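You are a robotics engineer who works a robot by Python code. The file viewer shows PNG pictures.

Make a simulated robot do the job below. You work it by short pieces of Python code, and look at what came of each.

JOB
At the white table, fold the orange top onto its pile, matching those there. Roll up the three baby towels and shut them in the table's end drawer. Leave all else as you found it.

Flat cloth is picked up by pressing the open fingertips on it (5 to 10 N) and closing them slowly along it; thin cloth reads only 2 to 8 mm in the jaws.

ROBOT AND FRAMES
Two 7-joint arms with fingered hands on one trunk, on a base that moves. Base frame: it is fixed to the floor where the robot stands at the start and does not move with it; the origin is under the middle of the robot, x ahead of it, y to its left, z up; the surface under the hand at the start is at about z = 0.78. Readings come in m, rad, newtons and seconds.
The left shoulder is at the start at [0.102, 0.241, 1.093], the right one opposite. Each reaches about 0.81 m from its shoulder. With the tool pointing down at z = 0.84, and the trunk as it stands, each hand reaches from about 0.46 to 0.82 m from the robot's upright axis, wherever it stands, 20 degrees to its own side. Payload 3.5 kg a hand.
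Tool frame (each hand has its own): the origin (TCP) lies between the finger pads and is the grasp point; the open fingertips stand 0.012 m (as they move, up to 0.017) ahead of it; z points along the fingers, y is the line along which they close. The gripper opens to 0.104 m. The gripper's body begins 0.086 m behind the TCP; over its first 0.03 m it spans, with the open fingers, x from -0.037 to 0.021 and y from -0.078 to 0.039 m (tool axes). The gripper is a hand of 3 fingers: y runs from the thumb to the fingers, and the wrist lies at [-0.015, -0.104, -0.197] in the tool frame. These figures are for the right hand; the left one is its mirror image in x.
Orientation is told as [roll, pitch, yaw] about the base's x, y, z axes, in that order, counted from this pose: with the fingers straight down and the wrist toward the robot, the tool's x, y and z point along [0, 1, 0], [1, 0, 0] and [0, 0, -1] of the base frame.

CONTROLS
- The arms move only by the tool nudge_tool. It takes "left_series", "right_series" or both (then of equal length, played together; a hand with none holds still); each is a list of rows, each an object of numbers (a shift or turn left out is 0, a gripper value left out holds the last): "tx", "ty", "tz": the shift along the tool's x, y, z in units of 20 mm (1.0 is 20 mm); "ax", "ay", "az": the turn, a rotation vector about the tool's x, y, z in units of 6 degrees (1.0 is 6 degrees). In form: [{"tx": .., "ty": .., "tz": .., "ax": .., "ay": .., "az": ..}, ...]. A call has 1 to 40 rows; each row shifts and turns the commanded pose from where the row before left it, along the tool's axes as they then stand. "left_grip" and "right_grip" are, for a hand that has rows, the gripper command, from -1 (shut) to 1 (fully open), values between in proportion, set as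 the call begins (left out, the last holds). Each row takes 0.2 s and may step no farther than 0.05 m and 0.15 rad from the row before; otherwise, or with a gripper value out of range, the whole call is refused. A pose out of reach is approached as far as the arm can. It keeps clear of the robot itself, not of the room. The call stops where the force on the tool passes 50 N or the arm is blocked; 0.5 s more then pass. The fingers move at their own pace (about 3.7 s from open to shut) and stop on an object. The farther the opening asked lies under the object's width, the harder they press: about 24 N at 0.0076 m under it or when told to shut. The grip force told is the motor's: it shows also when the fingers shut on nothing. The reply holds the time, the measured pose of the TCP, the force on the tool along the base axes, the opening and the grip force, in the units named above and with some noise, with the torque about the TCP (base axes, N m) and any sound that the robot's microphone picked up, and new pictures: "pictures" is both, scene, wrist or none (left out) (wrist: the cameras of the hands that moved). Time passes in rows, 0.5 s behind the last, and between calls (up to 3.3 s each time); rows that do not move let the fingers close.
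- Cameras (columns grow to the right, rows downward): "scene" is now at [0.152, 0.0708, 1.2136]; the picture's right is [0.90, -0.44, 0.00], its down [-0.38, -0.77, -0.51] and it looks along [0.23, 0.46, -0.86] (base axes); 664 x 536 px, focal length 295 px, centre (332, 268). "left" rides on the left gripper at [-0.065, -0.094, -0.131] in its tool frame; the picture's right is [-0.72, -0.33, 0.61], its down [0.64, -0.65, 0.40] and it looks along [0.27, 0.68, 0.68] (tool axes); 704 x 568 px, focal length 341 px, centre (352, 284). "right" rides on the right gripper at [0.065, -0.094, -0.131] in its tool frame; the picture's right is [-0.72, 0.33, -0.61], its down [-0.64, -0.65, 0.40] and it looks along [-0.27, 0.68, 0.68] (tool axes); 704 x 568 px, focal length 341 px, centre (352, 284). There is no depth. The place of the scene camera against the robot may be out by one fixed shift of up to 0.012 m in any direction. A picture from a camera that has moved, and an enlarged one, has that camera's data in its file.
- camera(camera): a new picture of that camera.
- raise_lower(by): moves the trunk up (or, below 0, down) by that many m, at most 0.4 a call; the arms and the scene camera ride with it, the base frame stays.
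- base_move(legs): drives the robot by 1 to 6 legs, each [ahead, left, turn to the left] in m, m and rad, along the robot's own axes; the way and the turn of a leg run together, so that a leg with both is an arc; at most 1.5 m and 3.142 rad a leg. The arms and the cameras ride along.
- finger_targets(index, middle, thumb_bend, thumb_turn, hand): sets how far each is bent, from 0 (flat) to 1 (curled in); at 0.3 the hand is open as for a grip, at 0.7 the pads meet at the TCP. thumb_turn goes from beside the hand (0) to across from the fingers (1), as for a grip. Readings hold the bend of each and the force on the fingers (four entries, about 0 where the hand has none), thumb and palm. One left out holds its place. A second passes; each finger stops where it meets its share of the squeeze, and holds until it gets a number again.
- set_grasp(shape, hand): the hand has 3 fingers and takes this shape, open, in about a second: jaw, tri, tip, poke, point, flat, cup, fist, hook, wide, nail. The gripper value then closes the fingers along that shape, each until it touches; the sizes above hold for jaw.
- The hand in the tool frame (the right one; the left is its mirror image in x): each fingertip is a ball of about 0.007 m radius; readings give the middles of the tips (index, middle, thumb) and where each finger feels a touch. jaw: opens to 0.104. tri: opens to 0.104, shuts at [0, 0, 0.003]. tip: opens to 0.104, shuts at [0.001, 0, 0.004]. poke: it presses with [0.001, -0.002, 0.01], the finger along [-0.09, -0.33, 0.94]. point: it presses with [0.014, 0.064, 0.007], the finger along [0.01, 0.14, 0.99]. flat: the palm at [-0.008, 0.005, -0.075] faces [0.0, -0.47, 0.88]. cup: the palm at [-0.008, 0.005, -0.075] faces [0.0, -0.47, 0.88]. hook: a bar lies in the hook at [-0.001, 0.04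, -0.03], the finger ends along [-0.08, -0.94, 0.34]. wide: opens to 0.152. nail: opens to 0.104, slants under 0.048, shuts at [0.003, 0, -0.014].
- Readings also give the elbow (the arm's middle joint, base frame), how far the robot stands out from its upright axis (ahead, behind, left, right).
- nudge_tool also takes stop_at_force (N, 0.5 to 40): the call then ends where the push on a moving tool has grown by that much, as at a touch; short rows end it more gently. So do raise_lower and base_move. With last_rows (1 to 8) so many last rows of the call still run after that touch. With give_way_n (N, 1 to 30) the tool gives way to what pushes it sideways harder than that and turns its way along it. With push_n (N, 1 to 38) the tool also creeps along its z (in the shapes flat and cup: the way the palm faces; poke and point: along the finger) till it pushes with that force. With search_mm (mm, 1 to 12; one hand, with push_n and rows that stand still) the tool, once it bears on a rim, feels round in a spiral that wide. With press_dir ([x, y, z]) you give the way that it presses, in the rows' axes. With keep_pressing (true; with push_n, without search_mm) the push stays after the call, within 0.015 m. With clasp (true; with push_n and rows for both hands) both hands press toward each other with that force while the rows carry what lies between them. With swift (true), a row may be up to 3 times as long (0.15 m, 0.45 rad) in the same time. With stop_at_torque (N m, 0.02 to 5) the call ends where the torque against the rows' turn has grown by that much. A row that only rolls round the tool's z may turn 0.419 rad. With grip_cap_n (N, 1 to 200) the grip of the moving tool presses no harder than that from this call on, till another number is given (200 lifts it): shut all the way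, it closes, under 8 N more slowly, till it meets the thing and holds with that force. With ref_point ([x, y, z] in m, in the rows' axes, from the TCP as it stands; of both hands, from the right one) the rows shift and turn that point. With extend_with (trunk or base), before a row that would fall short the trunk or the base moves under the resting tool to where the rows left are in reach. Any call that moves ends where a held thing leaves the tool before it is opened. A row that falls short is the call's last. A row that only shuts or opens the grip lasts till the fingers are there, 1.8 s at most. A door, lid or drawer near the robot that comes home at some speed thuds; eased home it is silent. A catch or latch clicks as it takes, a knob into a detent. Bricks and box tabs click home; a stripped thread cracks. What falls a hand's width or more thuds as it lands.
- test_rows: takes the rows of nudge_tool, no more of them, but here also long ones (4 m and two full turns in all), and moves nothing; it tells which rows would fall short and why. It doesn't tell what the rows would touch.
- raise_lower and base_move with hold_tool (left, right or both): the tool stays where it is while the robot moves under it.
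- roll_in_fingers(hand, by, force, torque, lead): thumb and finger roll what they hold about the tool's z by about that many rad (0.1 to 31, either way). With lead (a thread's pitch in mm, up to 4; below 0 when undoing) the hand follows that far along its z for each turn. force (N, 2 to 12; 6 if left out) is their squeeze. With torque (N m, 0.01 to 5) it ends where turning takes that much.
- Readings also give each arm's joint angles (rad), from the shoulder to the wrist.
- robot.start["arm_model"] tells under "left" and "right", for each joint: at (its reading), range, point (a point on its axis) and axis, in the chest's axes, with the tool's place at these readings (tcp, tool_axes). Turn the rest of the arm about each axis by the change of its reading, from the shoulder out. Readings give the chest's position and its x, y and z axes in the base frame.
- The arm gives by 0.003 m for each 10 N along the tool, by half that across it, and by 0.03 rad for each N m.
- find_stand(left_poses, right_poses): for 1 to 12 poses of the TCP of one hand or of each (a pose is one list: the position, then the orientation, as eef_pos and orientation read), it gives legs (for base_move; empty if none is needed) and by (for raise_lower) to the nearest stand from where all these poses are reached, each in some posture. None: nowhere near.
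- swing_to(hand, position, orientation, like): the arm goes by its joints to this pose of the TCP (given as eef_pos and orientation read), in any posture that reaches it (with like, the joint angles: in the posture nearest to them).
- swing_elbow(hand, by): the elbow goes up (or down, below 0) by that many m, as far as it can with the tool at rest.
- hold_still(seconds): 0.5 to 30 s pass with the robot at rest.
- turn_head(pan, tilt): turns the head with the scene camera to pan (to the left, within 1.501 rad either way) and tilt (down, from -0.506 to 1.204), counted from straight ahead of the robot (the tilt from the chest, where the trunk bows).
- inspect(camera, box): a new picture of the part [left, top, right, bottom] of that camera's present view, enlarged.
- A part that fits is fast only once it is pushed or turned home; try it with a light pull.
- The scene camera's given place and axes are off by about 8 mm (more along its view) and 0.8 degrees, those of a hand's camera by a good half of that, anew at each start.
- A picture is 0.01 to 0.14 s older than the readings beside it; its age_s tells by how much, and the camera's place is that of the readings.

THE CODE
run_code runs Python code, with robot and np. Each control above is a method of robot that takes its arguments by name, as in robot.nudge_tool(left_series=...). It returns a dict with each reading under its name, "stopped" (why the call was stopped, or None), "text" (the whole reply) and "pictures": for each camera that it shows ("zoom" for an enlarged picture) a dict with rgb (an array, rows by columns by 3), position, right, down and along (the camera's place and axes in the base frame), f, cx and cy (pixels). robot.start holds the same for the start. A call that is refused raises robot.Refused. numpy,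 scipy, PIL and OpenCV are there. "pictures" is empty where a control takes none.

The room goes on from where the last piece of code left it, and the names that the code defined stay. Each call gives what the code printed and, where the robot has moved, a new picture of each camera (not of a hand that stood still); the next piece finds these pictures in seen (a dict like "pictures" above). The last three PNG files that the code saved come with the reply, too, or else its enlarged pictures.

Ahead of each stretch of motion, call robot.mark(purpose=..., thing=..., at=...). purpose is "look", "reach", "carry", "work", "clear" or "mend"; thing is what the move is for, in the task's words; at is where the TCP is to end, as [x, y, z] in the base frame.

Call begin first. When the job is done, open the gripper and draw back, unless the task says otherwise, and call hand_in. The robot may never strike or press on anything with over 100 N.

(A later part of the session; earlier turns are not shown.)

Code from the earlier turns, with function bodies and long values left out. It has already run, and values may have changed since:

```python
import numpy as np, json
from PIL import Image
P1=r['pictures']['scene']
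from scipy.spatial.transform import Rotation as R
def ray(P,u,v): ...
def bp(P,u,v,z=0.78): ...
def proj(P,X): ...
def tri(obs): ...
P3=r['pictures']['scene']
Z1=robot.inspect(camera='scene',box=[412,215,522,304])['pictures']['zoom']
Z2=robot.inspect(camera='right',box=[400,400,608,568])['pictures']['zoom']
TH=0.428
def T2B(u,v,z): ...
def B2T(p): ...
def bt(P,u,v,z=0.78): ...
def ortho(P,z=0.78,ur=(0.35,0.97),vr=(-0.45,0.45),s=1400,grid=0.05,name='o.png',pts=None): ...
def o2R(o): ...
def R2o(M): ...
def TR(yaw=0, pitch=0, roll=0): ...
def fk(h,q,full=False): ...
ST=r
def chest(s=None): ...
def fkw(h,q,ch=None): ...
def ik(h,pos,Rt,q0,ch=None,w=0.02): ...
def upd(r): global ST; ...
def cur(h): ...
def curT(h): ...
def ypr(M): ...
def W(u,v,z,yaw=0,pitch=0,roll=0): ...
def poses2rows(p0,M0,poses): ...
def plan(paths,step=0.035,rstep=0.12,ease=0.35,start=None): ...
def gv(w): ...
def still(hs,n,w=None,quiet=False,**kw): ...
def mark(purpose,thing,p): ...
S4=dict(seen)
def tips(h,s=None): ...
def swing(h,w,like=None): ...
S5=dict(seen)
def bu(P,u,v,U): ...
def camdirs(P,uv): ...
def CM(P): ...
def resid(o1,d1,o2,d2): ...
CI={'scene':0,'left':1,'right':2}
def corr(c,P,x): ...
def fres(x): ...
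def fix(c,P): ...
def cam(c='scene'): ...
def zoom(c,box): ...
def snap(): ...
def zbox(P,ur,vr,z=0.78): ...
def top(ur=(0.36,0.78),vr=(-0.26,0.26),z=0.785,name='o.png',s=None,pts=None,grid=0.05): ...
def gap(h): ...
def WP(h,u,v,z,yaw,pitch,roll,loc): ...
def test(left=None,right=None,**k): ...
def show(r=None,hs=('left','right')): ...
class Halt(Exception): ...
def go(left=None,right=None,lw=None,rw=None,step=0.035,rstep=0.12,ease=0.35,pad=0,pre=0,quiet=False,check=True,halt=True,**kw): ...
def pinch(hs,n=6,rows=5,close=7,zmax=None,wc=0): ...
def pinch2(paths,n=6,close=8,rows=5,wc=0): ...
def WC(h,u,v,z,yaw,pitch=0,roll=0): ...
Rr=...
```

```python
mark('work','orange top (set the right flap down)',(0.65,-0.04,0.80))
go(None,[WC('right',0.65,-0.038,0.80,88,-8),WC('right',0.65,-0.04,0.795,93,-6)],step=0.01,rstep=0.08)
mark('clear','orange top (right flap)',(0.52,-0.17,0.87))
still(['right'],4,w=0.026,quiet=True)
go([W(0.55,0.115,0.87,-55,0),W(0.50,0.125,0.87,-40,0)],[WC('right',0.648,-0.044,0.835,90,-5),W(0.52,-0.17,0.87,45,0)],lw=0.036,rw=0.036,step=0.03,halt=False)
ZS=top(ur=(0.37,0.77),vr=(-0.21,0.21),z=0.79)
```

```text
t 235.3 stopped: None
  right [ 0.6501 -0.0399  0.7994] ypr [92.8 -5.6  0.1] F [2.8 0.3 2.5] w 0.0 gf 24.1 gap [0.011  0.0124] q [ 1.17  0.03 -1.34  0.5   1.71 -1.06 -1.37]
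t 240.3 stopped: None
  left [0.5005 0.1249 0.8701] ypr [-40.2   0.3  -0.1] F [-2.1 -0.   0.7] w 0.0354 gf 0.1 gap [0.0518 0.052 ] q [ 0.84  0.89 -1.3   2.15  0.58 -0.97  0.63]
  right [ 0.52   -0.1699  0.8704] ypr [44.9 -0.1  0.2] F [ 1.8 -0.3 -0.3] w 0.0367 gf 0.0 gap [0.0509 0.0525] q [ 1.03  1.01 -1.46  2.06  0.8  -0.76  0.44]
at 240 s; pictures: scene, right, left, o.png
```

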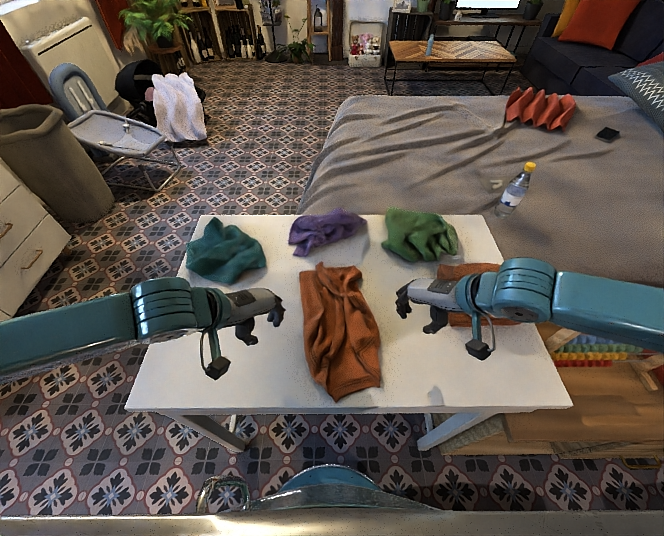

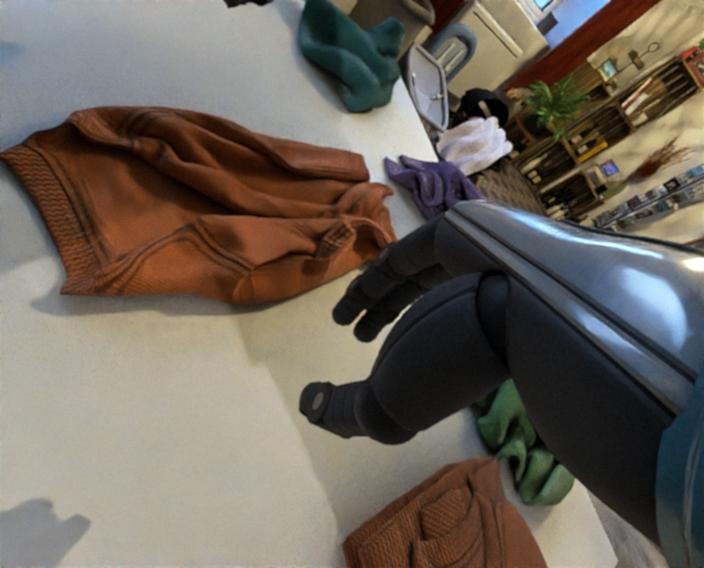

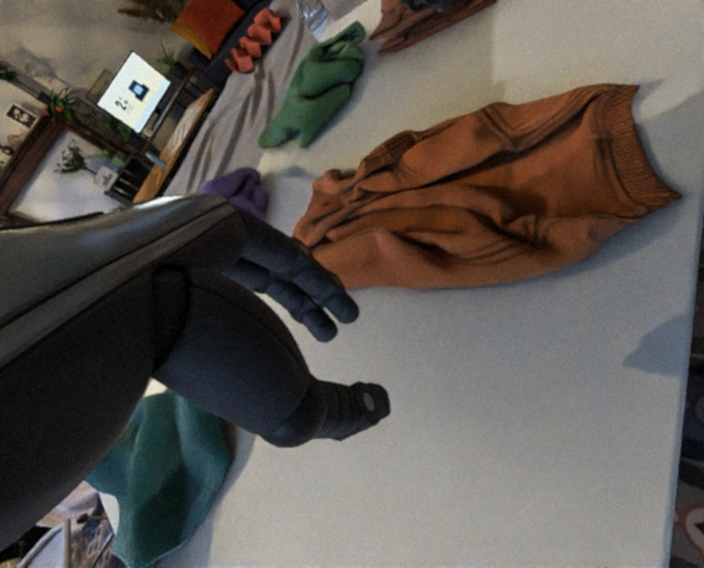

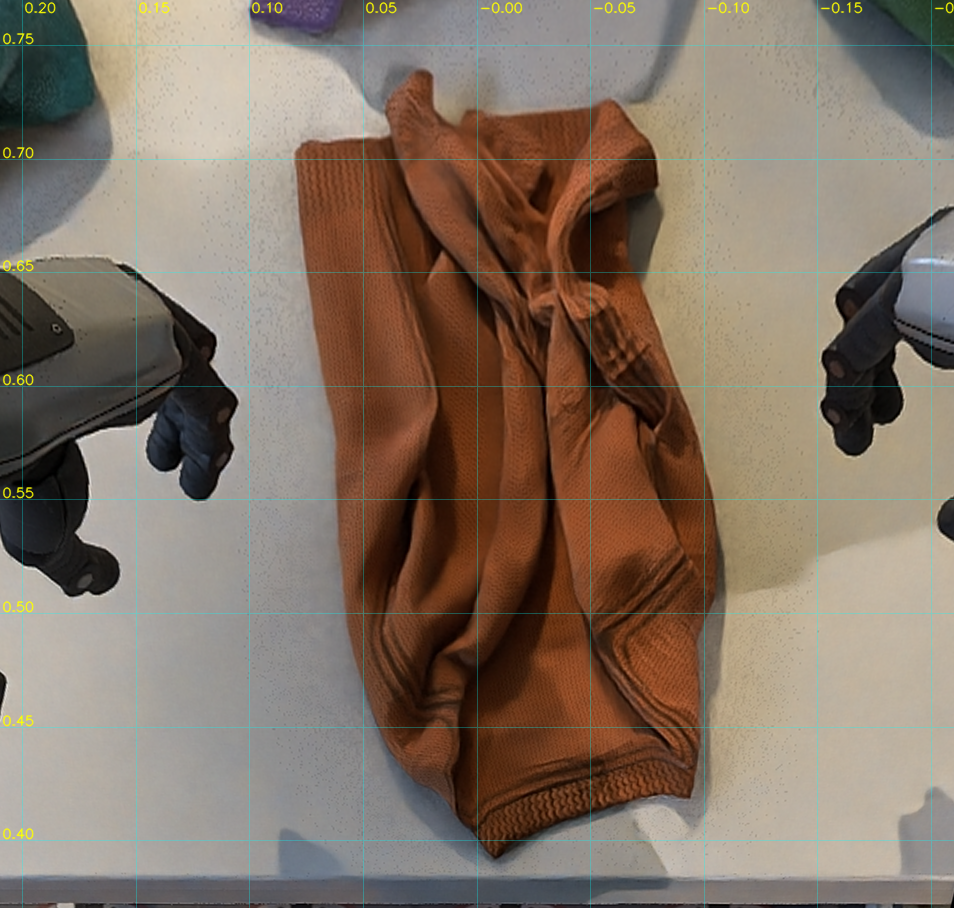

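```python
mark('reach','orange top (shoulder corners)',(0.431,0.015,0.797))
La=[W(0.445,0.035,0.85,-24,0,-3),W(0.431,0.016,0.825,-20,0,-4),W(0.431,0.015,0.797,-20,0,-4)]
Ra=[W(0.46,-0.105,0.85,32,0,3),W(0.443,-0.085,0.825,28,0,4),W(0.443,-0.084,0.797,28,0,4)]
go(La,Ra,lw=0.038,rw=0.038,step=0.025)
pinch2({'left':(0.004,0),'right':(0.004,0)},6,close=7)
mark('work','orange top (fold in half)',(0.668,0.052,0.818))
go([W(0.438,0.015,0.812,-20,0,-4),W(0.447,0.017,0.838,-20,0,-4)],[W(0.45,-0.083,0.812,28,0,4),W(0.459,-0.082,0.838,28,0,4)],step=0.013,pad=2)
```

```text
t 242.4 stopped: None
  left [0.4309 0.015  0.7972] ypr [-19.7  -0.1  -4. ] F [-1.2 -0.8  0.8] w 0.0371 gf 0.1 gap [0.0536 0.0537] q [ 0.56  0.48 -1.4   2.05 -0.01 -1.3   1.18]
  right [ 0.4433 -0.0846  0.7966] ypr [28.5  0.1  3.7] F [ 0.6 -0.5  0.9] w 0.0388 gf 0.0 gap [0.0535 0.0539] q [ 0.67  0.74 -1.45  2.11  0.13 -1.04  1.07]
t 248.1 stopped: None
  left [0.4334 0.0131 0.7931] ypr [-19.8   0.1  -4.2] F [-2.5 -1.4  7. ] w 0.0 gf 23.9 gap [0.015  0.0197] q [ 0.56  0.47 -1.4   2.02 -0.02 -1.28  1.18]
  right [ 0.4457 -0.0827  0.794 ] ypr [28.3  0.1  4.1] F [-0.7  1.3  6.1] w 0.0 gf 24.0 gap [0.0101 0.0154] q [ 0.67  0.74 -1.44  2.09  0.14 -1.02  1.07]
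  z pressed [0.7943 0.7948] f [5.8 5.5]
t 249.7 stopped: None
  left [0.4476 0.0187 0.8343] ypr [-19.8  -0.2  -3.7] F [-1.3 -1.4  0.2] w 0.0 gf 23.9 gap [0.015  0.0197] q [ 0.62  0.48 -1.34  2.12  0.08 -1.39  1.12]
  right [ 0.4602 -0.0841  0.835 ] ypr [28.2 -0.1  3.9] F [ 0.4  0.6 -0.5] w 0.0 gf 24.0 gap [0.0101 0.0154] q [ 0.74  0.75 -1.4   2.18  0.26 -1.11  1.03]
at 250 s; pictures: scene, right, left
```

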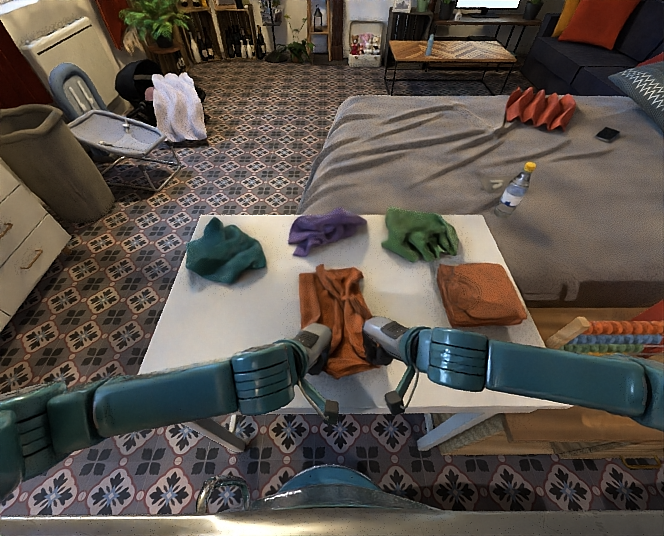

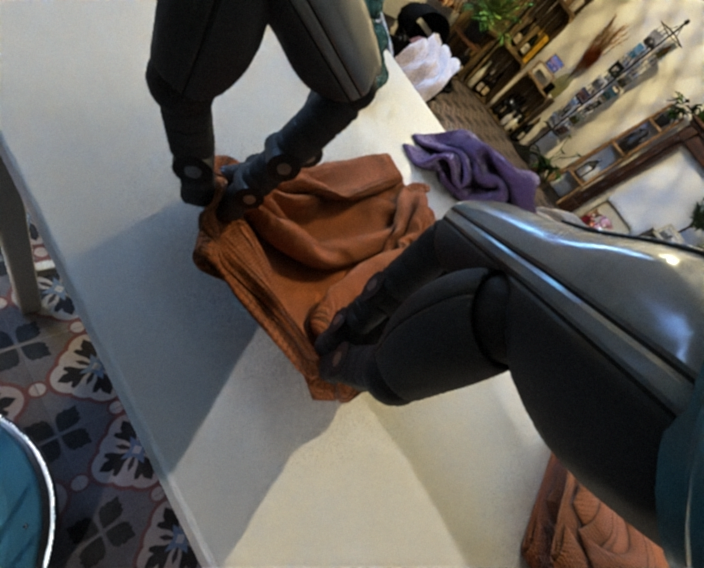

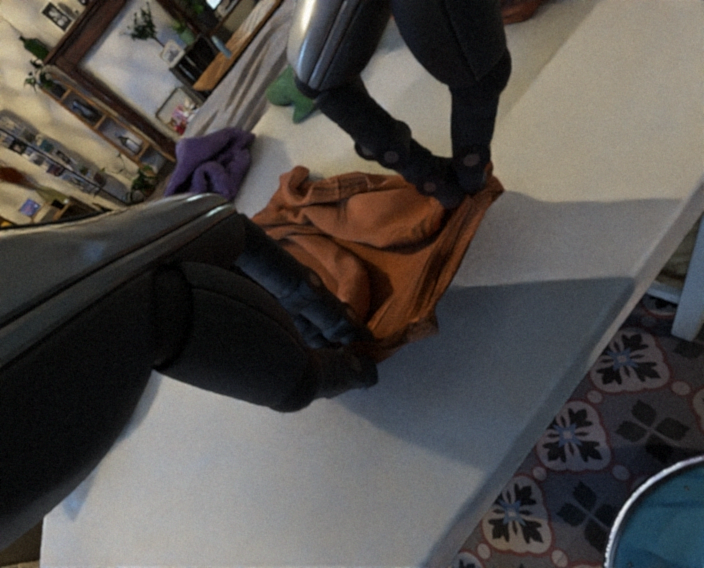

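```python
pp=[(0.48,0.875,-10),(0.545,0.898,-20),(0.61,0.88,-22),(0.655,0.845,-20),(0.672,0.82,-18)]
L=[W(u,0.017+(u-0.447)*0.145,z,-20,p,-4+p*0.3) for u,z,p in pp];Rr=[W(u+0.013,-0.082+(u-0.447)*0.145,z,28,p,4-p*0.4) for u,z,p in pp]
go(L,Rr,step=0.018)
ZS=top(ur=(0.45,0.80),vr=(-0.2,0.17),z=0.795)
```

```text
t 253.8 stopped: None
  left [0.6723 0.0488 0.8199] ypr [-19.9 -18.3  -9.4] F [-1.3 -0.9  0.6] w 0.0 gf 24.2 gap [0.0153 0.0195] q [ 1.04  0.11 -1.03  0.86  0.87 -1.12  0.33]
  right [ 0.6855 -0.05    0.8202] ypr [ 27.8 -18.2  11.1] F [0.3 0.5 0.2] w 0.0 gf 24.0 gap [0.0113 0.0158] q [ 1.17  0.04 -1.2   0.6   1.18 -1.01  0.06]
at 254 s; pictures: scene, right, left, o.png
```

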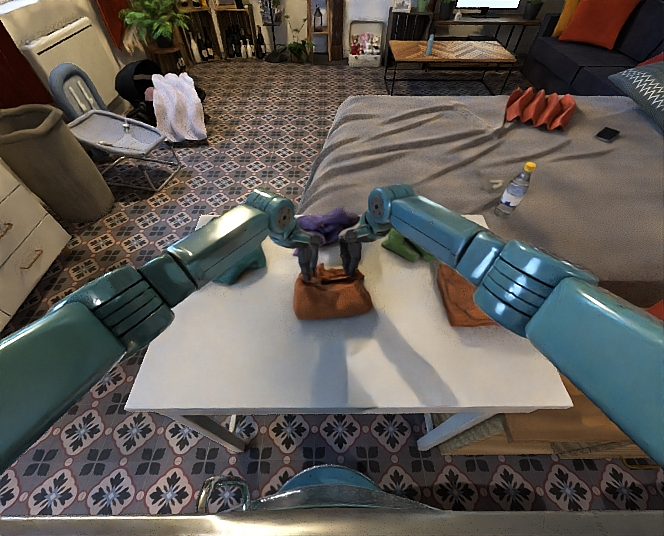

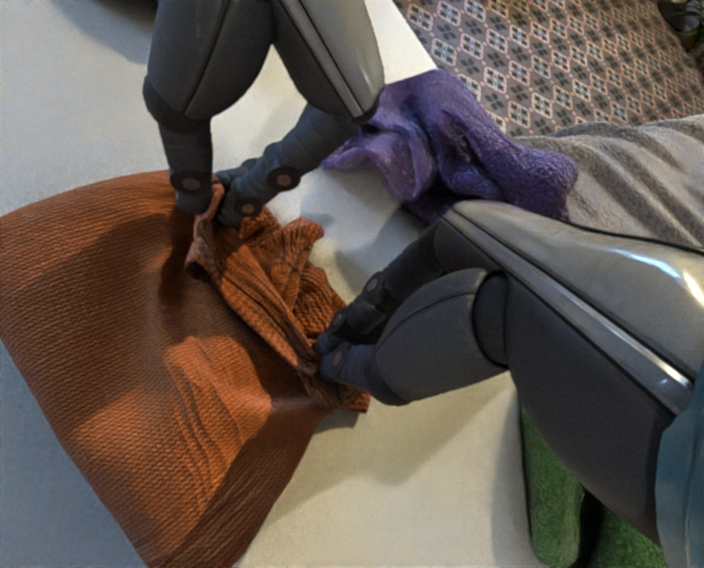

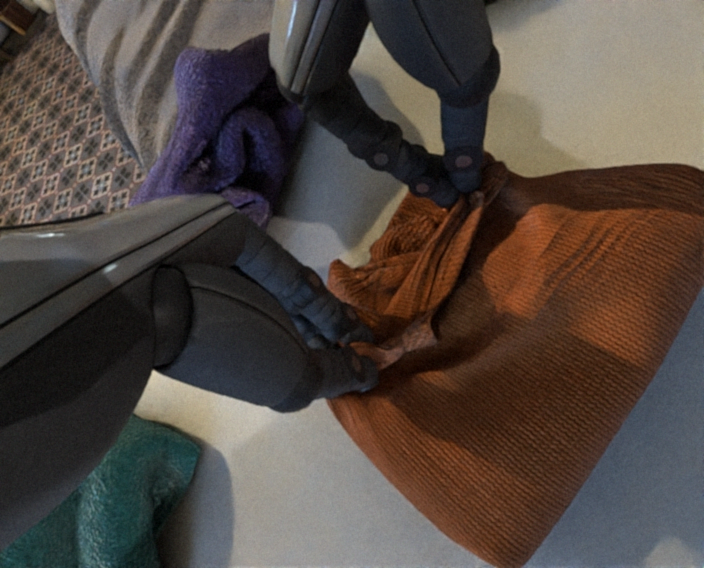

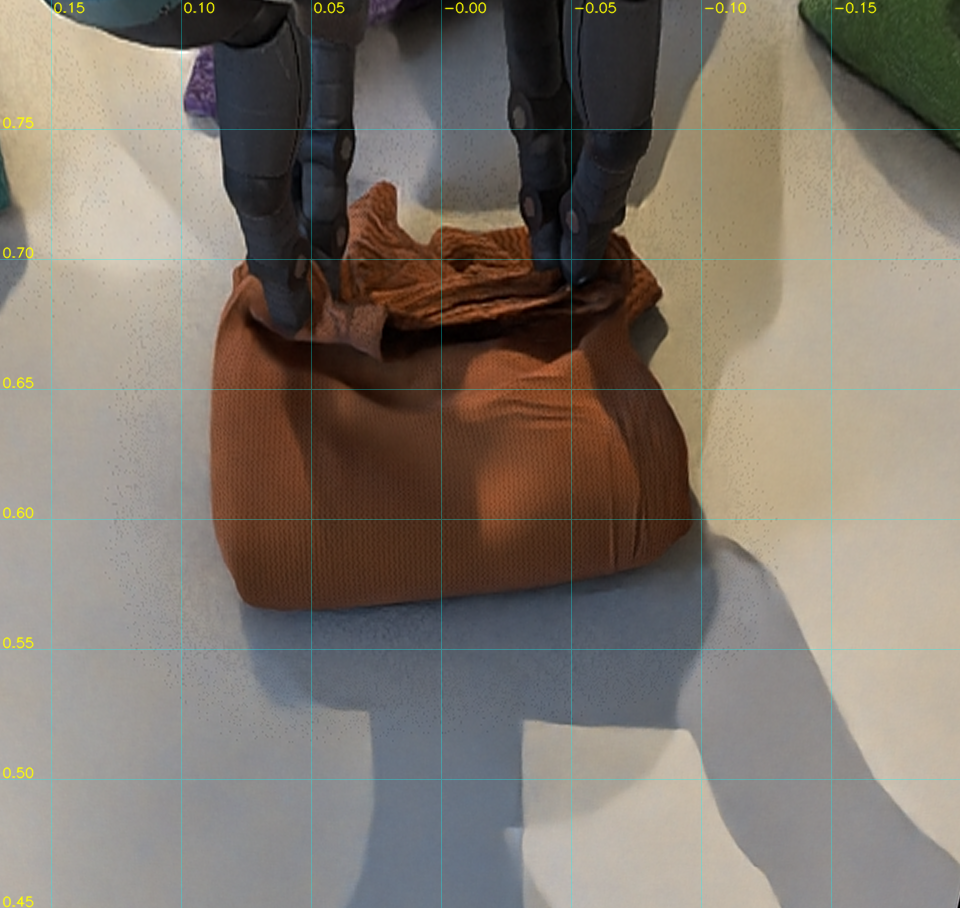

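```python
go([W(0.666,0.048,0.803,-20,-18,-9.4)],[W(0.679,-0.051,0.803,28,-18,11)],step=0.008,quiet=True)
mark('clear','orange top',(0.64,0.16,0.89))
still(['left','right'],4,w=0.026,quiet=True)
go([W(0.672,0.052,0.85,-22,-14,-8),W(0.63,0.17,0.885,-45,0)],[W(0.683,-0.054,0.85,28,-14,9),W(0.63,-0.18,0.89,35,0)],lw=0.04,rw=0.04,step=0.03,halt=False)
ZS=top(ur=(0.48,0.78),vr=(-0.15,0.15),z=0.80)
S10={c:cam(c) for c in CI}
```

```text
t 259.4 stopped: None
  left [0.6295 0.1699 0.8847] ypr [-44.8   0.4  -0.4] F [-2.2 -0.4  0.8] w 0.0377 gf 0.1 gap [0.0551 0.0557] q [ 0.87  0.73 -0.98  1.64  1.06 -0.96 -0.07]
  right [ 0.6294 -0.1812  0.8891] ypr [35.2  0.2  0.1] F [1.5 0.2 0.2] w 0.0394 gf 0.1 gap [0.0539 0.0559] q [ 1.04  0.82 -1.25  1.71  0.96 -0.86  0.3 ]
at 259 s; pictures: scene, right, left, o.png
```

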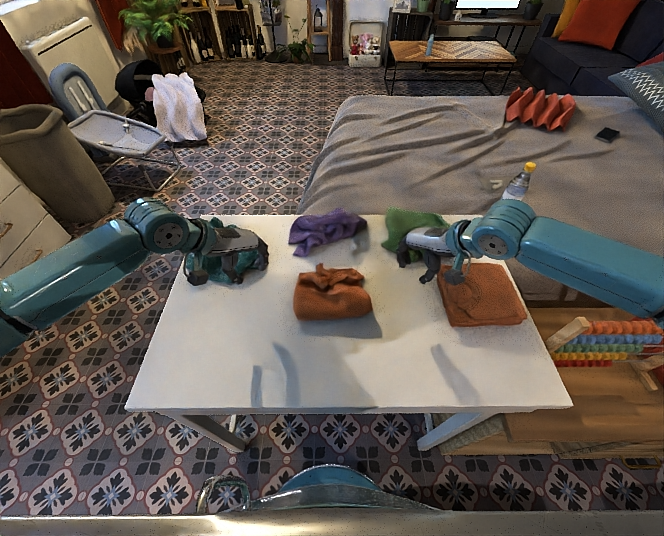

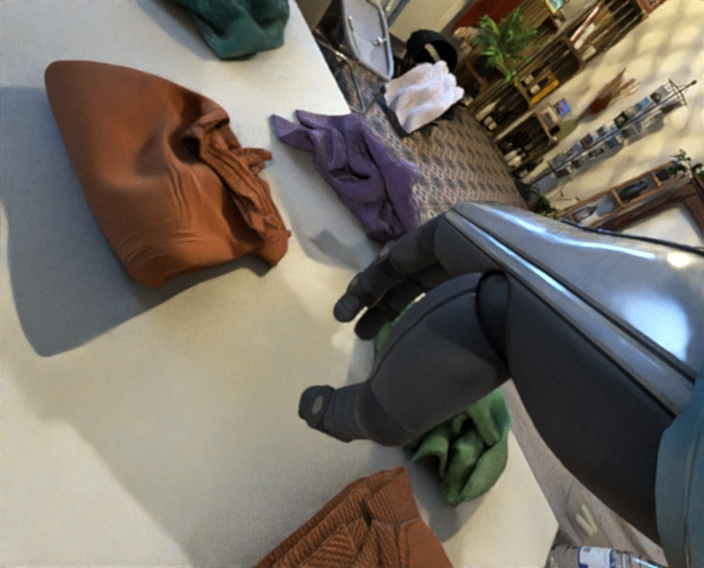

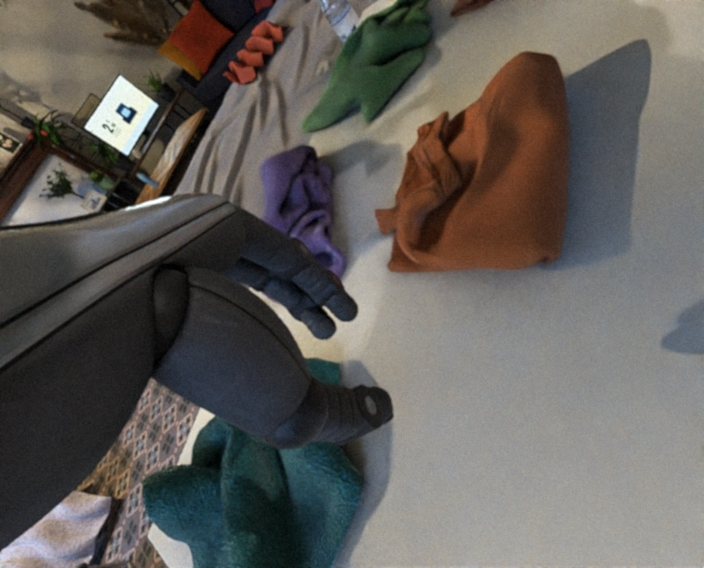

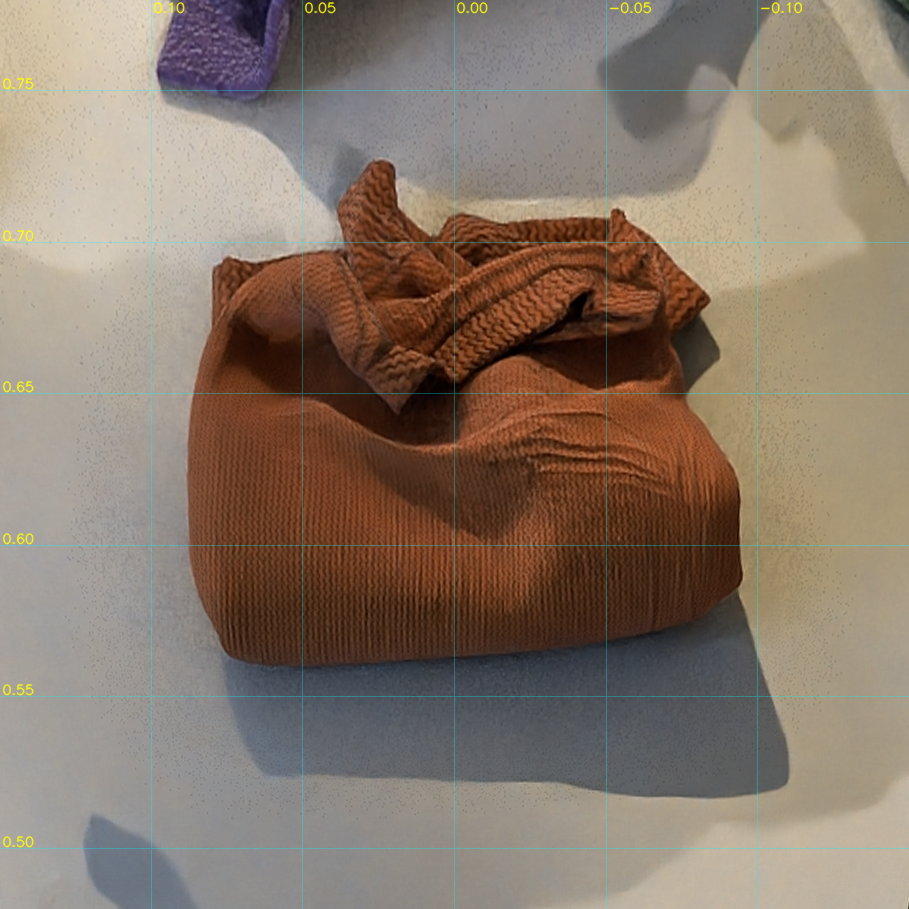

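```python
F3=fix('scene',P3);F4=fix('scene',S4['scene'])
print('cabinet foot',bt(F3,432,443,0).round(3),bt(F3,660,425,0).round(3),'leg',bt(F3,414,421,0).round(3),bt(F3,245,424,0).round(3))
print('table',bt(F4,123,410).round(3),bt(F4,574,407).round(3),bt(F4,200,215).round(3),bt(fix('scene',S5['scene']),482,214).round(3))
fZ1,fZ2=fix('scene',Z1),fix('right',Z2)
for n,a,b in [('hemfar',(103,113),(265,68)),('necktipfar',(150,186),(285,197)),('necktipnear',(190,326),(268,424)),('hemnear',(180,412),(228,563)),('hemnear_low',(162,436),(166,533)),('shoulderfar',(182,121),(333,135)),('foldfar',(440,108),(497,258))]:
    X,e=tri([(fZ1,*a),(fZ2,*b)]);print(n,B2T(X).round(3),e)
print('fold near',bt(fZ1,570,378,0.816).round(3),bt(fZ1,545,412,0.79).round(3))
X,e=tri([(S10['left'],528,53),(S10['right'],140,262)]);print('packet fold right',B2T(X).round(3),e)
X,e=tri([(S10['left'],545,250),(S10['right'],60,64)]);print('packet fold left',B2T(X).round(3),e)
def chest_at(u,v,hd,z):
    a=TH+np.radians(hd);k=(z-1.0976)/(1.2473-1.0976);x=0.083+k*(0.0352-0.083);p=0.2326+k*(0.0972-0.2326)
    Rz=R.from_euler('z',a).as_matrix()
    return T2B(u,v,0)+Rz@np.array([x,0,z]),Rz@R.from_euler('y',p).as_matrix()
def reach(h,w,ch,q0=None):
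    q,e1,e2=ik(h,*w,q0 if q0 is not None else ST[h+'_joint angles'],ch);return q,e1<0.002 and e2<0.01
print(B2T([*ST['robot x, y, heading'][:2],0]))
for (u,v,hd,z) in [(0.105,-0.36,15,1.147),(0.105,-0.45,25,1.147),(0.105,-0.5,30,1.17),(0.105,-0.55,35,1.147),(0.105,-0.45,25,1.10)]:
    ch=chest_at(u,v,hd,z)
    for ry in (125,140,150):
        q,ok=reach('right',W(0.695,-0.345,0.84,ry),ch);print((u,v,hd,z),ry,ok,q.round(2))
    q,ok=reach('left',W(0.556,-0.345,0.84,-8),ch);print('   left',ok,q.round(2))
```

```text
cabinet foot [ 0.321 -0.416  0.   ] [ 0.37 -1.4   0.  ] leg [ 0.403 -0.358  0.   ] [0.404 0.357 0.   ]
table [0.387 0.394 0.78 ] [ 0.386 -0.464  0.78 ] [0.932 0.395 0.78 ] [ 0.936 -0.467  0.78 ]
hemfar [ 0.715 -0.278  0.807] [array([-0. ,  0.8]), array([ 0.6, -0.7])]
necktipfar [ 0.666 -0.287  0.812] [array([ 0.3, -1.1]), array([-1. ,  0.8])]
necktipnear [ 0.59  -0.286  0.809] [array([ 0.7, -2. ]), array([-2.1,  1.5])]
hemnear [ 0.547 -0.272  0.808] [array([ 0.8, -1.9]), array([-2.2,  1.5])]
hemnear_low [ 0.553 -0.273  0.783] [array([ 0.6, -1.3]), array([-1.5,  0.9])]
shoulderfar [ 0.701 -0.308  0.817] [array([ 0.2, -1.2]), array([-1.1,  0.9])]
foldfar [ 0.708 -0.428  0.816] [array([ 0.2, -0.6]), array([-0.5,  0.3])]
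fold near [ 0.555 -0.428  0.816] [ 0.557 -0.431  0.79 ]
packet fold right [ 0.586 -0.084  0.827] [array([15.8, -2.7]), array([20. , -5.4])]
packet fold left [0.573 0.075 0.808] [array([0.3, 0. ]), array([ 0.2, -0. ])]
[0.10563806 0.00170885 0.        ]
(0.105, -0.36, 15, 1.147) 125 True [ 1.32  0.35 -0.97  0.9   1.62 -1.59 -1.48]
(0.105, -0.36, 15, 1.147) 140 True [ 1.4   0.21 -0.97  0.63  1.57 -1.75 -1.81]
(0.105, -0.36, 15, 1.147) 150 True [ 1.48  0.07 -0.96  0.35  1.48 -1.83 -2.09]
   left True [ 0.93 -0.03 -1.16  1.81  0.2  -1.67  0.88]
(0.105, -0.45, 25, 1.147) 125 True [ 1.29  0.43 -0.96  1.01  1.63 -1.49 -1.33]
(0.105, -0.45, 25, 1.147) 140 True [ 1.36  0.31 -0.95  0.76  1.61 -1.66 -1.64]
(0.105, -0.45, 25, 1.147) 150 True [ 1.42  0.2  -0.96  0.55  1.55 -1.77 -1.87]
   left True [ 0.97  0.04 -1.14  1.8   0.35 -1.54  0.72]
(0.105, -0.5, 30, 1.17) 125 True [ 1.26  0.4  -0.95  0.89  1.6  -1.43 -1.35]
(0.105, -0.5, 30, 1.17) 140 True [ 1.35  0.24 -0.93  0.56  1.56 -1.61 -1.71]
(0.105, -0.5, 30, 1.17) 150 False [ 1.45  0.09 -0.89  0.23  1.46 -1.69 -2.01]
   left True [ 0.95  0.08 -1.13  1.7   0.41 -1.39  0.6 ]
(0.105, -0.55, 35, 1.147) 125 True [ 1.3   0.45 -0.94  0.97  1.6  -1.42 -1.23]
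(0.105, -0.55, 35, 1.147) 140 True [ 1.37  0.31 -0.92  0.68  1.59 -1.6  -1.58]
(0.105, -0.55, 35, 1.147) 150 True [ 1.47  0.17 -0.9   0.37  1.51 -1.7  -1.87]
   left True [ 1.06  0.09 -1.12  1.68  0.54 -1.36  0.51]
(0.105, -0.45, 25, 1.1) 125 True [ 1.37  0.5  -0.94  1.18  1.67 -1.54 -1.19]
(0.105, -0.45, 25, 1.1) 140 True [ 1.42  0.4  -0.94  0.99  1.67 -1.71 -1.47]
(0.105, -0.45, 25, 1.1) 150 True [ 1.47  0.32 -0.96  0.85  1.64 -1.82 -1.67]
   left True [ 1.09  0.02 -1.11  1.9   0.42 -1.68  0.78]
at 259 s; pictures: none, as the robot has not moved
```

```python
Zc=zoom('scene',[400,380,664,536]);Image.fromarray(Zc['rgb']).save('a.png')
Image.fromarray(P1['rgb'][340:480,390:664]).resize((1096,560),Image.LANCZOS).save('b.png')
F1=fix('scene',P1)
print(bt(F1,431,443,0).round(3),bt(F1,608,432,0).round(3),tri([(F1,431,443),(F3,432,421)]),B2T(tri([(F1,431,443),(F3,432,421)])[0]))
for (u,v,hd,z) in [(0.10,-0.25,0,1.147),(0.10,-0.25,0,1.10),(0.10,-0.25,-10,1.10),(0.10,-0.25,10,1.10),(0.06,-0.42,20,1.10),(0.06,-0.42,20,1.05)]:
    ch=chest_at(u,v,hd,z);s=''
    for ry in (125,135,145):
        q,ok=reach('right',W(0.70,-0.35,0.835,ry),ch);s+=' %d %s %s'%(ry,ok,q.round(1))
    q,ok=reach('left',W(0.562,-0.35,0.835,-15),ch);print((u,v,hd,z),s,'left',ok,q.round(1))
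```

```text
[ 0.396 -0.439  0.   ] [ 0.376 -1.116  0.   ] (array([ 0.48079153, -0.18541209,  0.21757124]), [array([-0.7,  0.1]), array([ 0.6, -0. ])]) [ 0.36046735 -0.36824099  0.21757124]
(0.1, -0.25, 0, 1.147)  125 False [ 1.5 -0.  -0.9  0.2  1.4 -1.7 -2. ] 135 False [ 1.5 -0.  -0.9  0.2  1.4 -1.7 -2.1] 145 False [ 1.5 -0.1 -1.   0.2  1.4 -1.8 -2.3] left True [ 0.9 -0.1 -1.1  1.7  0.2 -1.7  1. ]
(0.1, -0.25, 0, 1.1)  125 True [ 1.6  0.1 -0.9  0.5  1.5 -1.8 -1.8] 135 False [ 1.6 -0.  -0.9  0.2  1.4 -1.9 -2.1] 145 False [ 1.6 -0.1 -0.9  0.2  1.4 -1.9 -2.2] left True [ 1.1 -0.1 -1.1  1.8  0.2 -1.8  1. ]
(0.1, -0.25, -10, 1.1)  125 False [ 1.6 -0.2 -0.9  0.2  1.4 -1.7 -1.9] 135 False [ 1.6 -0.2 -0.9  0.2  1.4 -1.7 -2.1] 145 False [ 1.7 -0.3 -0.9  0.2  1.4 -1.8 -2.2] left True [ 1.   0.1 -1.   2.   0.2 -1.9  1. ]
(0.1, -0.25, 10, 1.1)  125 True [ 1.4  0.5 -0.9  1.   1.7 -1.7 -1.5] 135 True [ 1.4  0.4 -0.9  0.9  1.7 -1.8 -1.7] 145 True [ 1.5  0.4 -1.   0.8  1.6 -1.9 -1.9] left True [ 1.1 -0.3 -1.2  1.6  0.2 -1.7  0.9]
(0.06, -0.42, 20, 1.1)  125 True [ 1.5  0.3 -0.9  0.6  1.6 -1.6 -1.5] 135 True [ 1.6  0.1 -0.9  0.3  1.5 -1.7 -1.8] 145 False [ 1.6  0.1 -0.9  0.2  1.4 -1.8 -2. ] left True [ 1.2  0.  -1.1  1.7  0.5 -1.5  0.7]
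(0.06, -0.42, 20, 1.05)  125 True [ 1.6  0.4 -0.9  0.9  1.6 -1.7 -1.3] 135 True [ 1.6  0.3 -0.9  0.7  1.6 -1.8 -1.6] 145 True [ 1.7  0.1 -0.9  0.4  1.5 -1.9 -1.9] left True [ 1.3 -0.  -1.1  1.8  0.6 -1.7  0.7]
at 259 s; pictures: a.png, b.png
```

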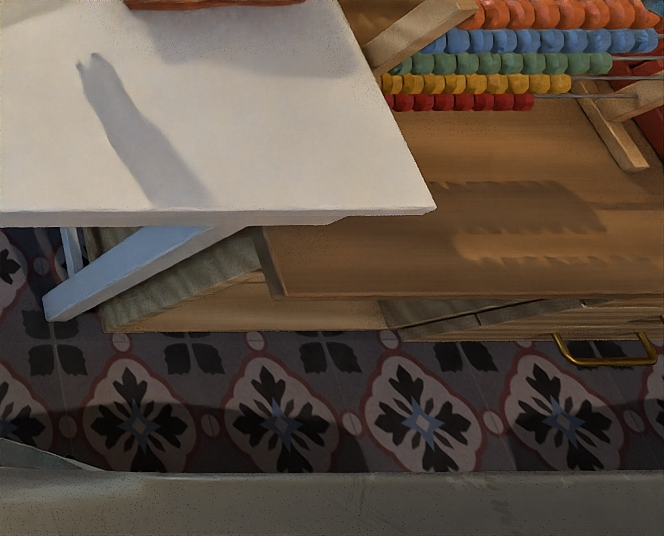

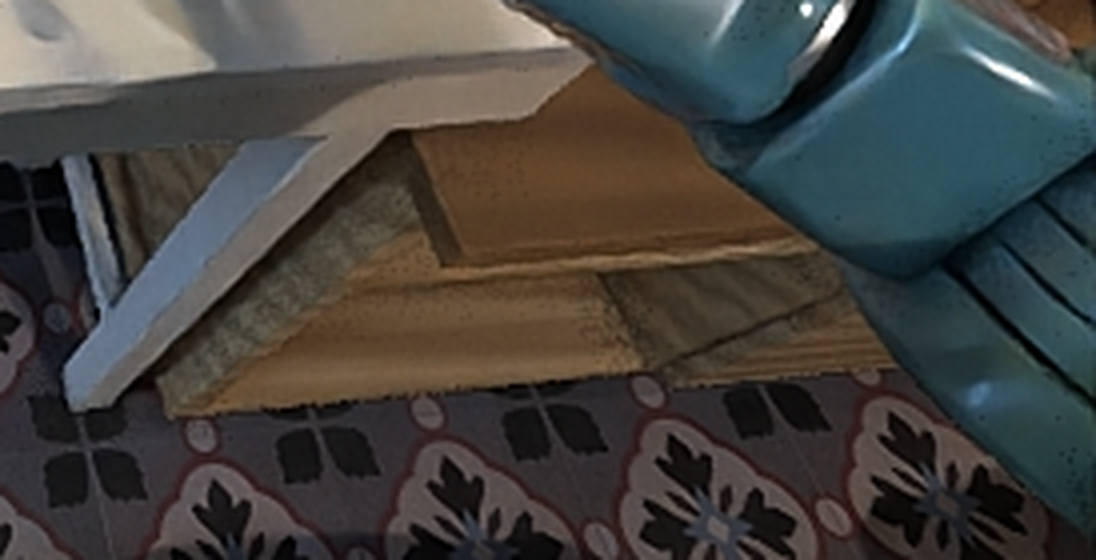

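```python
print(bt(Zc,108,331,0).round(3),bt(Zc,570,364,0.2).round(3))
mark('reach','orange top (both sides of the folded packet)',(0.635,0.072,0.798))
r=upd(robot.raise_lower(by=-0.11,hold_tool='both'));show();print(ST['chest position'],ST['chest axes'],ST['stands out'])
L=[WC('left',0.635,0.085,0.86,-78,8),WC('left',0.635,0.074,0.83,-84,12),WC('left',0.635,0.074,0.797,-84,12)]
Rr=[WC('right',0.643,-0.088,0.86,62,8),WC('right',0.645,-0.073,0.83,68,12),WC('right',0.645,-0.073,0.797,68,12)]
go(L,Rr,lw=0.042,rw=0.042,step=0.02)
print([B2T(t).round(4) for t in tips('left')],[B2T(t).round(4) for t in tips('right')])
```

```text
[ 0.39  -0.449  0.   ] [ 0.326 -0.993  0.2  ]
t 261.7 stopped: None
  left [0.6296 0.1704 0.8861] ypr [-44.7   0.3  -0.4] F [-2.3 -0.3  0.8] w 0.0377 gf 0.0 gap [0.0551 0.0557] q [ 1.09  0.84 -0.88  1.94  1.15 -1.21  0.12]
  right [ 0.6295 -0.1808  0.8904] ypr [35.1  0.1  0.1] F [ 1.3 -0.3  0. ] w 0.0394 gf 0.0 gap [0.0539 0.0559] q [ 1.28  0.93 -1.13  2.    1.09 -1.12  0.41]
[0.158, 0.0709, 1.138] [[0.8943, 0.406, -0.1882], [-0.4134, 0.9106, 0.0], [0.1713, 0.0778, 0.9821]] [0.59, 0.24, 0.53, 0.54]
t 264.1 stopped: None
  left [0.6343 0.075  0.799 ] ypr [-83.9  11.8  -0.2] F [-4.4 -0.3  1.8] w 0.0401 gf 0.0 gap [0.057  0.0577] q [ 1.    0.54 -0.91  1.46  1.57 -1.1  -0.92]
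  right [ 0.6447 -0.0731  0.8009] ypr [67.8 12.   0.2] F [ 1.9 -0.6  1.2] w 0.0411 gf 0.1 gap [0.0583 0.0579] q [ 1.1   0.65 -1.16  1.61  1.43 -0.77 -0.49]
[array([0.6314, 0.0461, 0.8009]), array([0.6476, 0.0479, 0.8011]), array([0.6313, 0.102 , 0.7896])] [array([ 0.6507, -0.0439,  0.8027]), array([ 0.6655, -0.0516,  0.8031]), array([ 0.6337, -0.0987,  0.7918])]
at 264 s; pictures: scene, right, left
```

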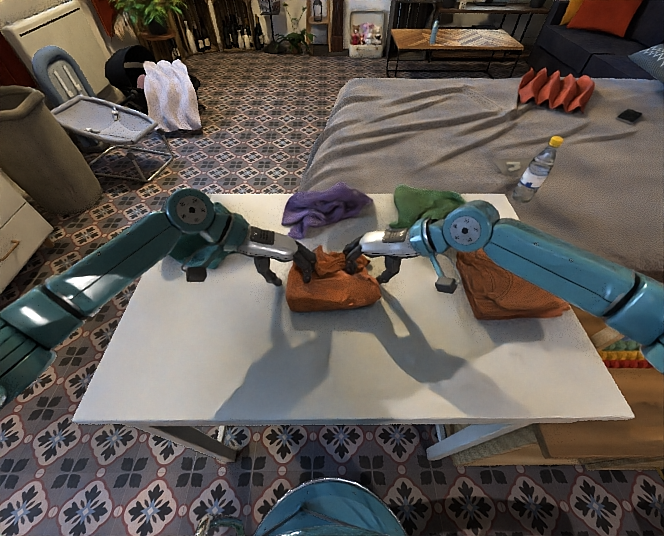

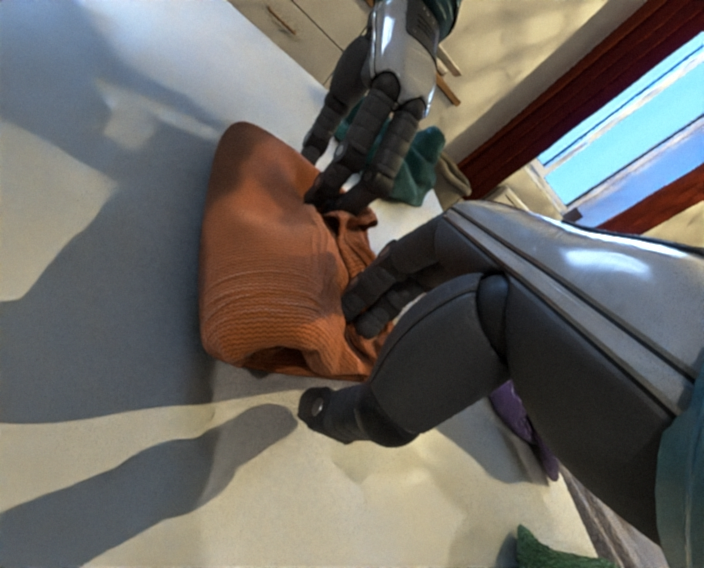

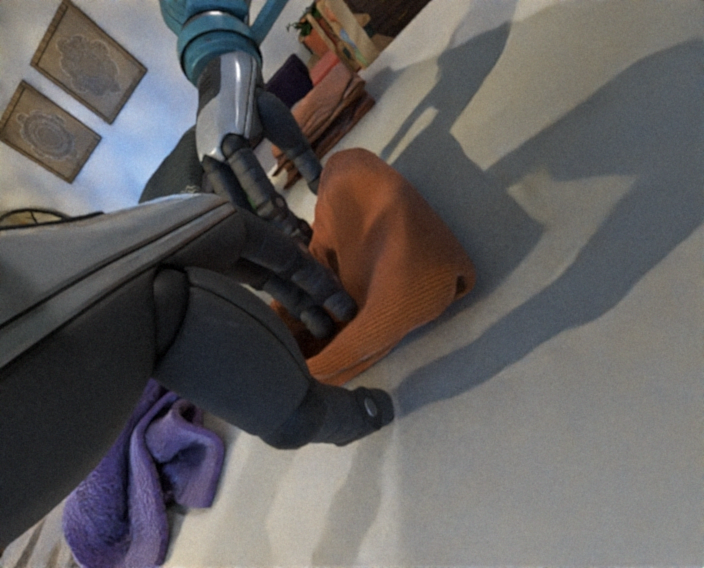

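```python
go([WC('left',0.635,0.074,0.7945,-84,12)],[WC('right',0.645,-0.073,0.7945,68,12)],quiet=True)
go([WC('left',0.637,0.056,0.7915,-84,12)],[WC('right',0.652,-0.054,0.7915,68,12)],lw=0,rw=0,step=0.0026,ease=0,pad=3)
mark('carry','orange top (to its pile)',(0.56,-0.35,0.84))
go([WC('left',0.637,0.057,0.84,-84,4)],[WC('right',0.652,-0.055,0.84,68,4)],step=0.012,pad=1)
```

```text
t 267.3 stopped: None
  left [0.6368 0.0568 0.798 ] ypr [-84.1  12.    0.5] F [-4.5 -0.5  6. ] w 0.0 gf 23.8 gap [0.0164 0.0192] q [ 1.01  0.49 -0.92  1.44  1.53 -1.08 -0.91]
  right [ 0.6521 -0.0543  0.7995] ypr [67.9 12.4 -0.3] F [ 2.5 -0.   8.3] w 0.0 gf 24.3 gap [0.0144 0.0175] q [ 1.12  0.59 -1.17  1.56  1.4  -0.76 -0.48]
t 269.0 stopped: None
  left [0.6371 0.0578 0.8412] ypr [-84.    4.1  -0.2] F [-4.5 -0.7  0.8] w 0.0 gf 24.3 gap [0.0164 0.0192] q [ 1.16  0.49 -0.99  1.5   1.47 -1.2  -0.7 ]
  right [ 0.6511 -0.0561  0.8389] ypr [68.   3.5  0.2] F [ 2.   0.2 -1.1] w 0.0 gf 24.3 gap [0.0156 0.0139] q [ 1.28  0.56 -1.22  1.59  1.37 -0.97 -0.3 ]
at 269 s; pictures: scene, right, left
```

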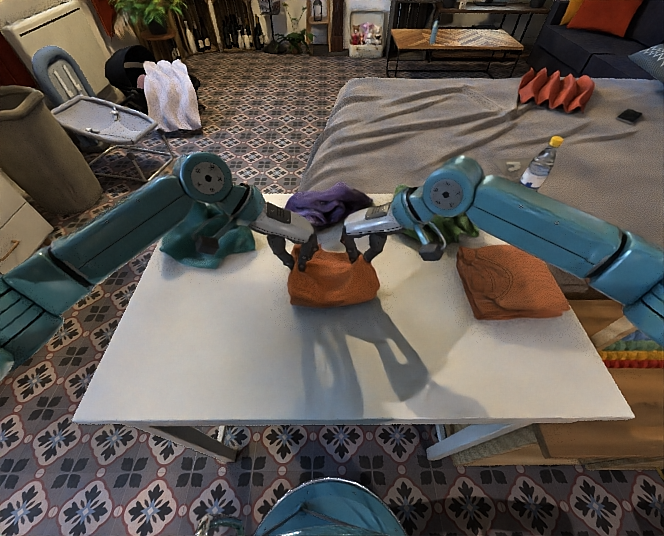

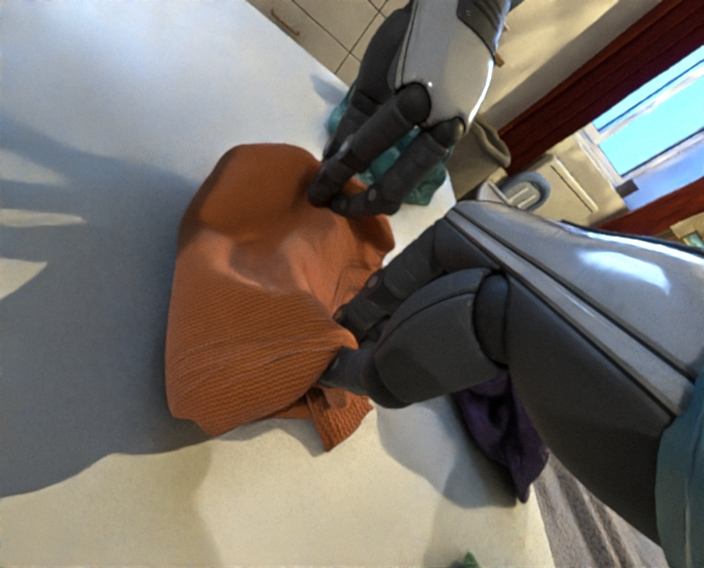

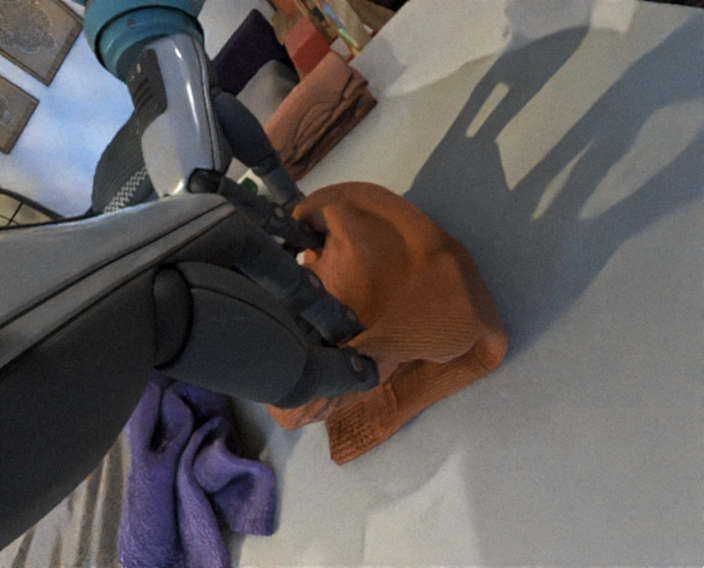

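```python
mark('mend','orange top (lay the upper half back)',(0.628,0.061,0.802))
go([WC('left',0.64,0.06,0.82,-84,4),WC('left',0.63,0.062,0.799,-84,4)],[WC('right',0.655,-0.058,0.82,68,4),WC('right',0.645,-0.06,0.799,68,4)],step=0.012,quiet=True)
still(['left','right'],4,w=0.026,quiet=True)
go([WC('left',0.63,0.068,0.845,-82,4),W(0.64,0.16,0.885,-50,0)],[WC('right',0.645,-0.066,0.845,66,4),W(0.65,-0.16,0.885,30,0)],lw=0.04,rw=0.04,step=0.03,halt=False)
ZS=top(ur=(0.48,0.78),vr=(-0.15,0.15),z=0.795)
S10={c:cam(c) for c in CI}
```

```text
t 275.1 stopped: None
  left [0.6395 0.1601 0.8848] ypr [-50.2   0.2   0.4] F [-2.5 -0.7  0.8] w 0.0388 gf 0.1 gap [0.0549 0.0568] q [ 1.12  0.79 -0.89  1.86  1.2  -1.21 -0.02]
  right [ 0.6506 -0.1604  0.8848] ypr [30.1 -0.3 -0.1] F [0.8 0.4 0. ] w 0.0381 gf 0.1 gap [0.0555 0.0561] q [ 1.3   0.82 -1.15  1.92  0.99 -1.17  0.52]
at 275 s; pictures: scene, right, left, o.png
```

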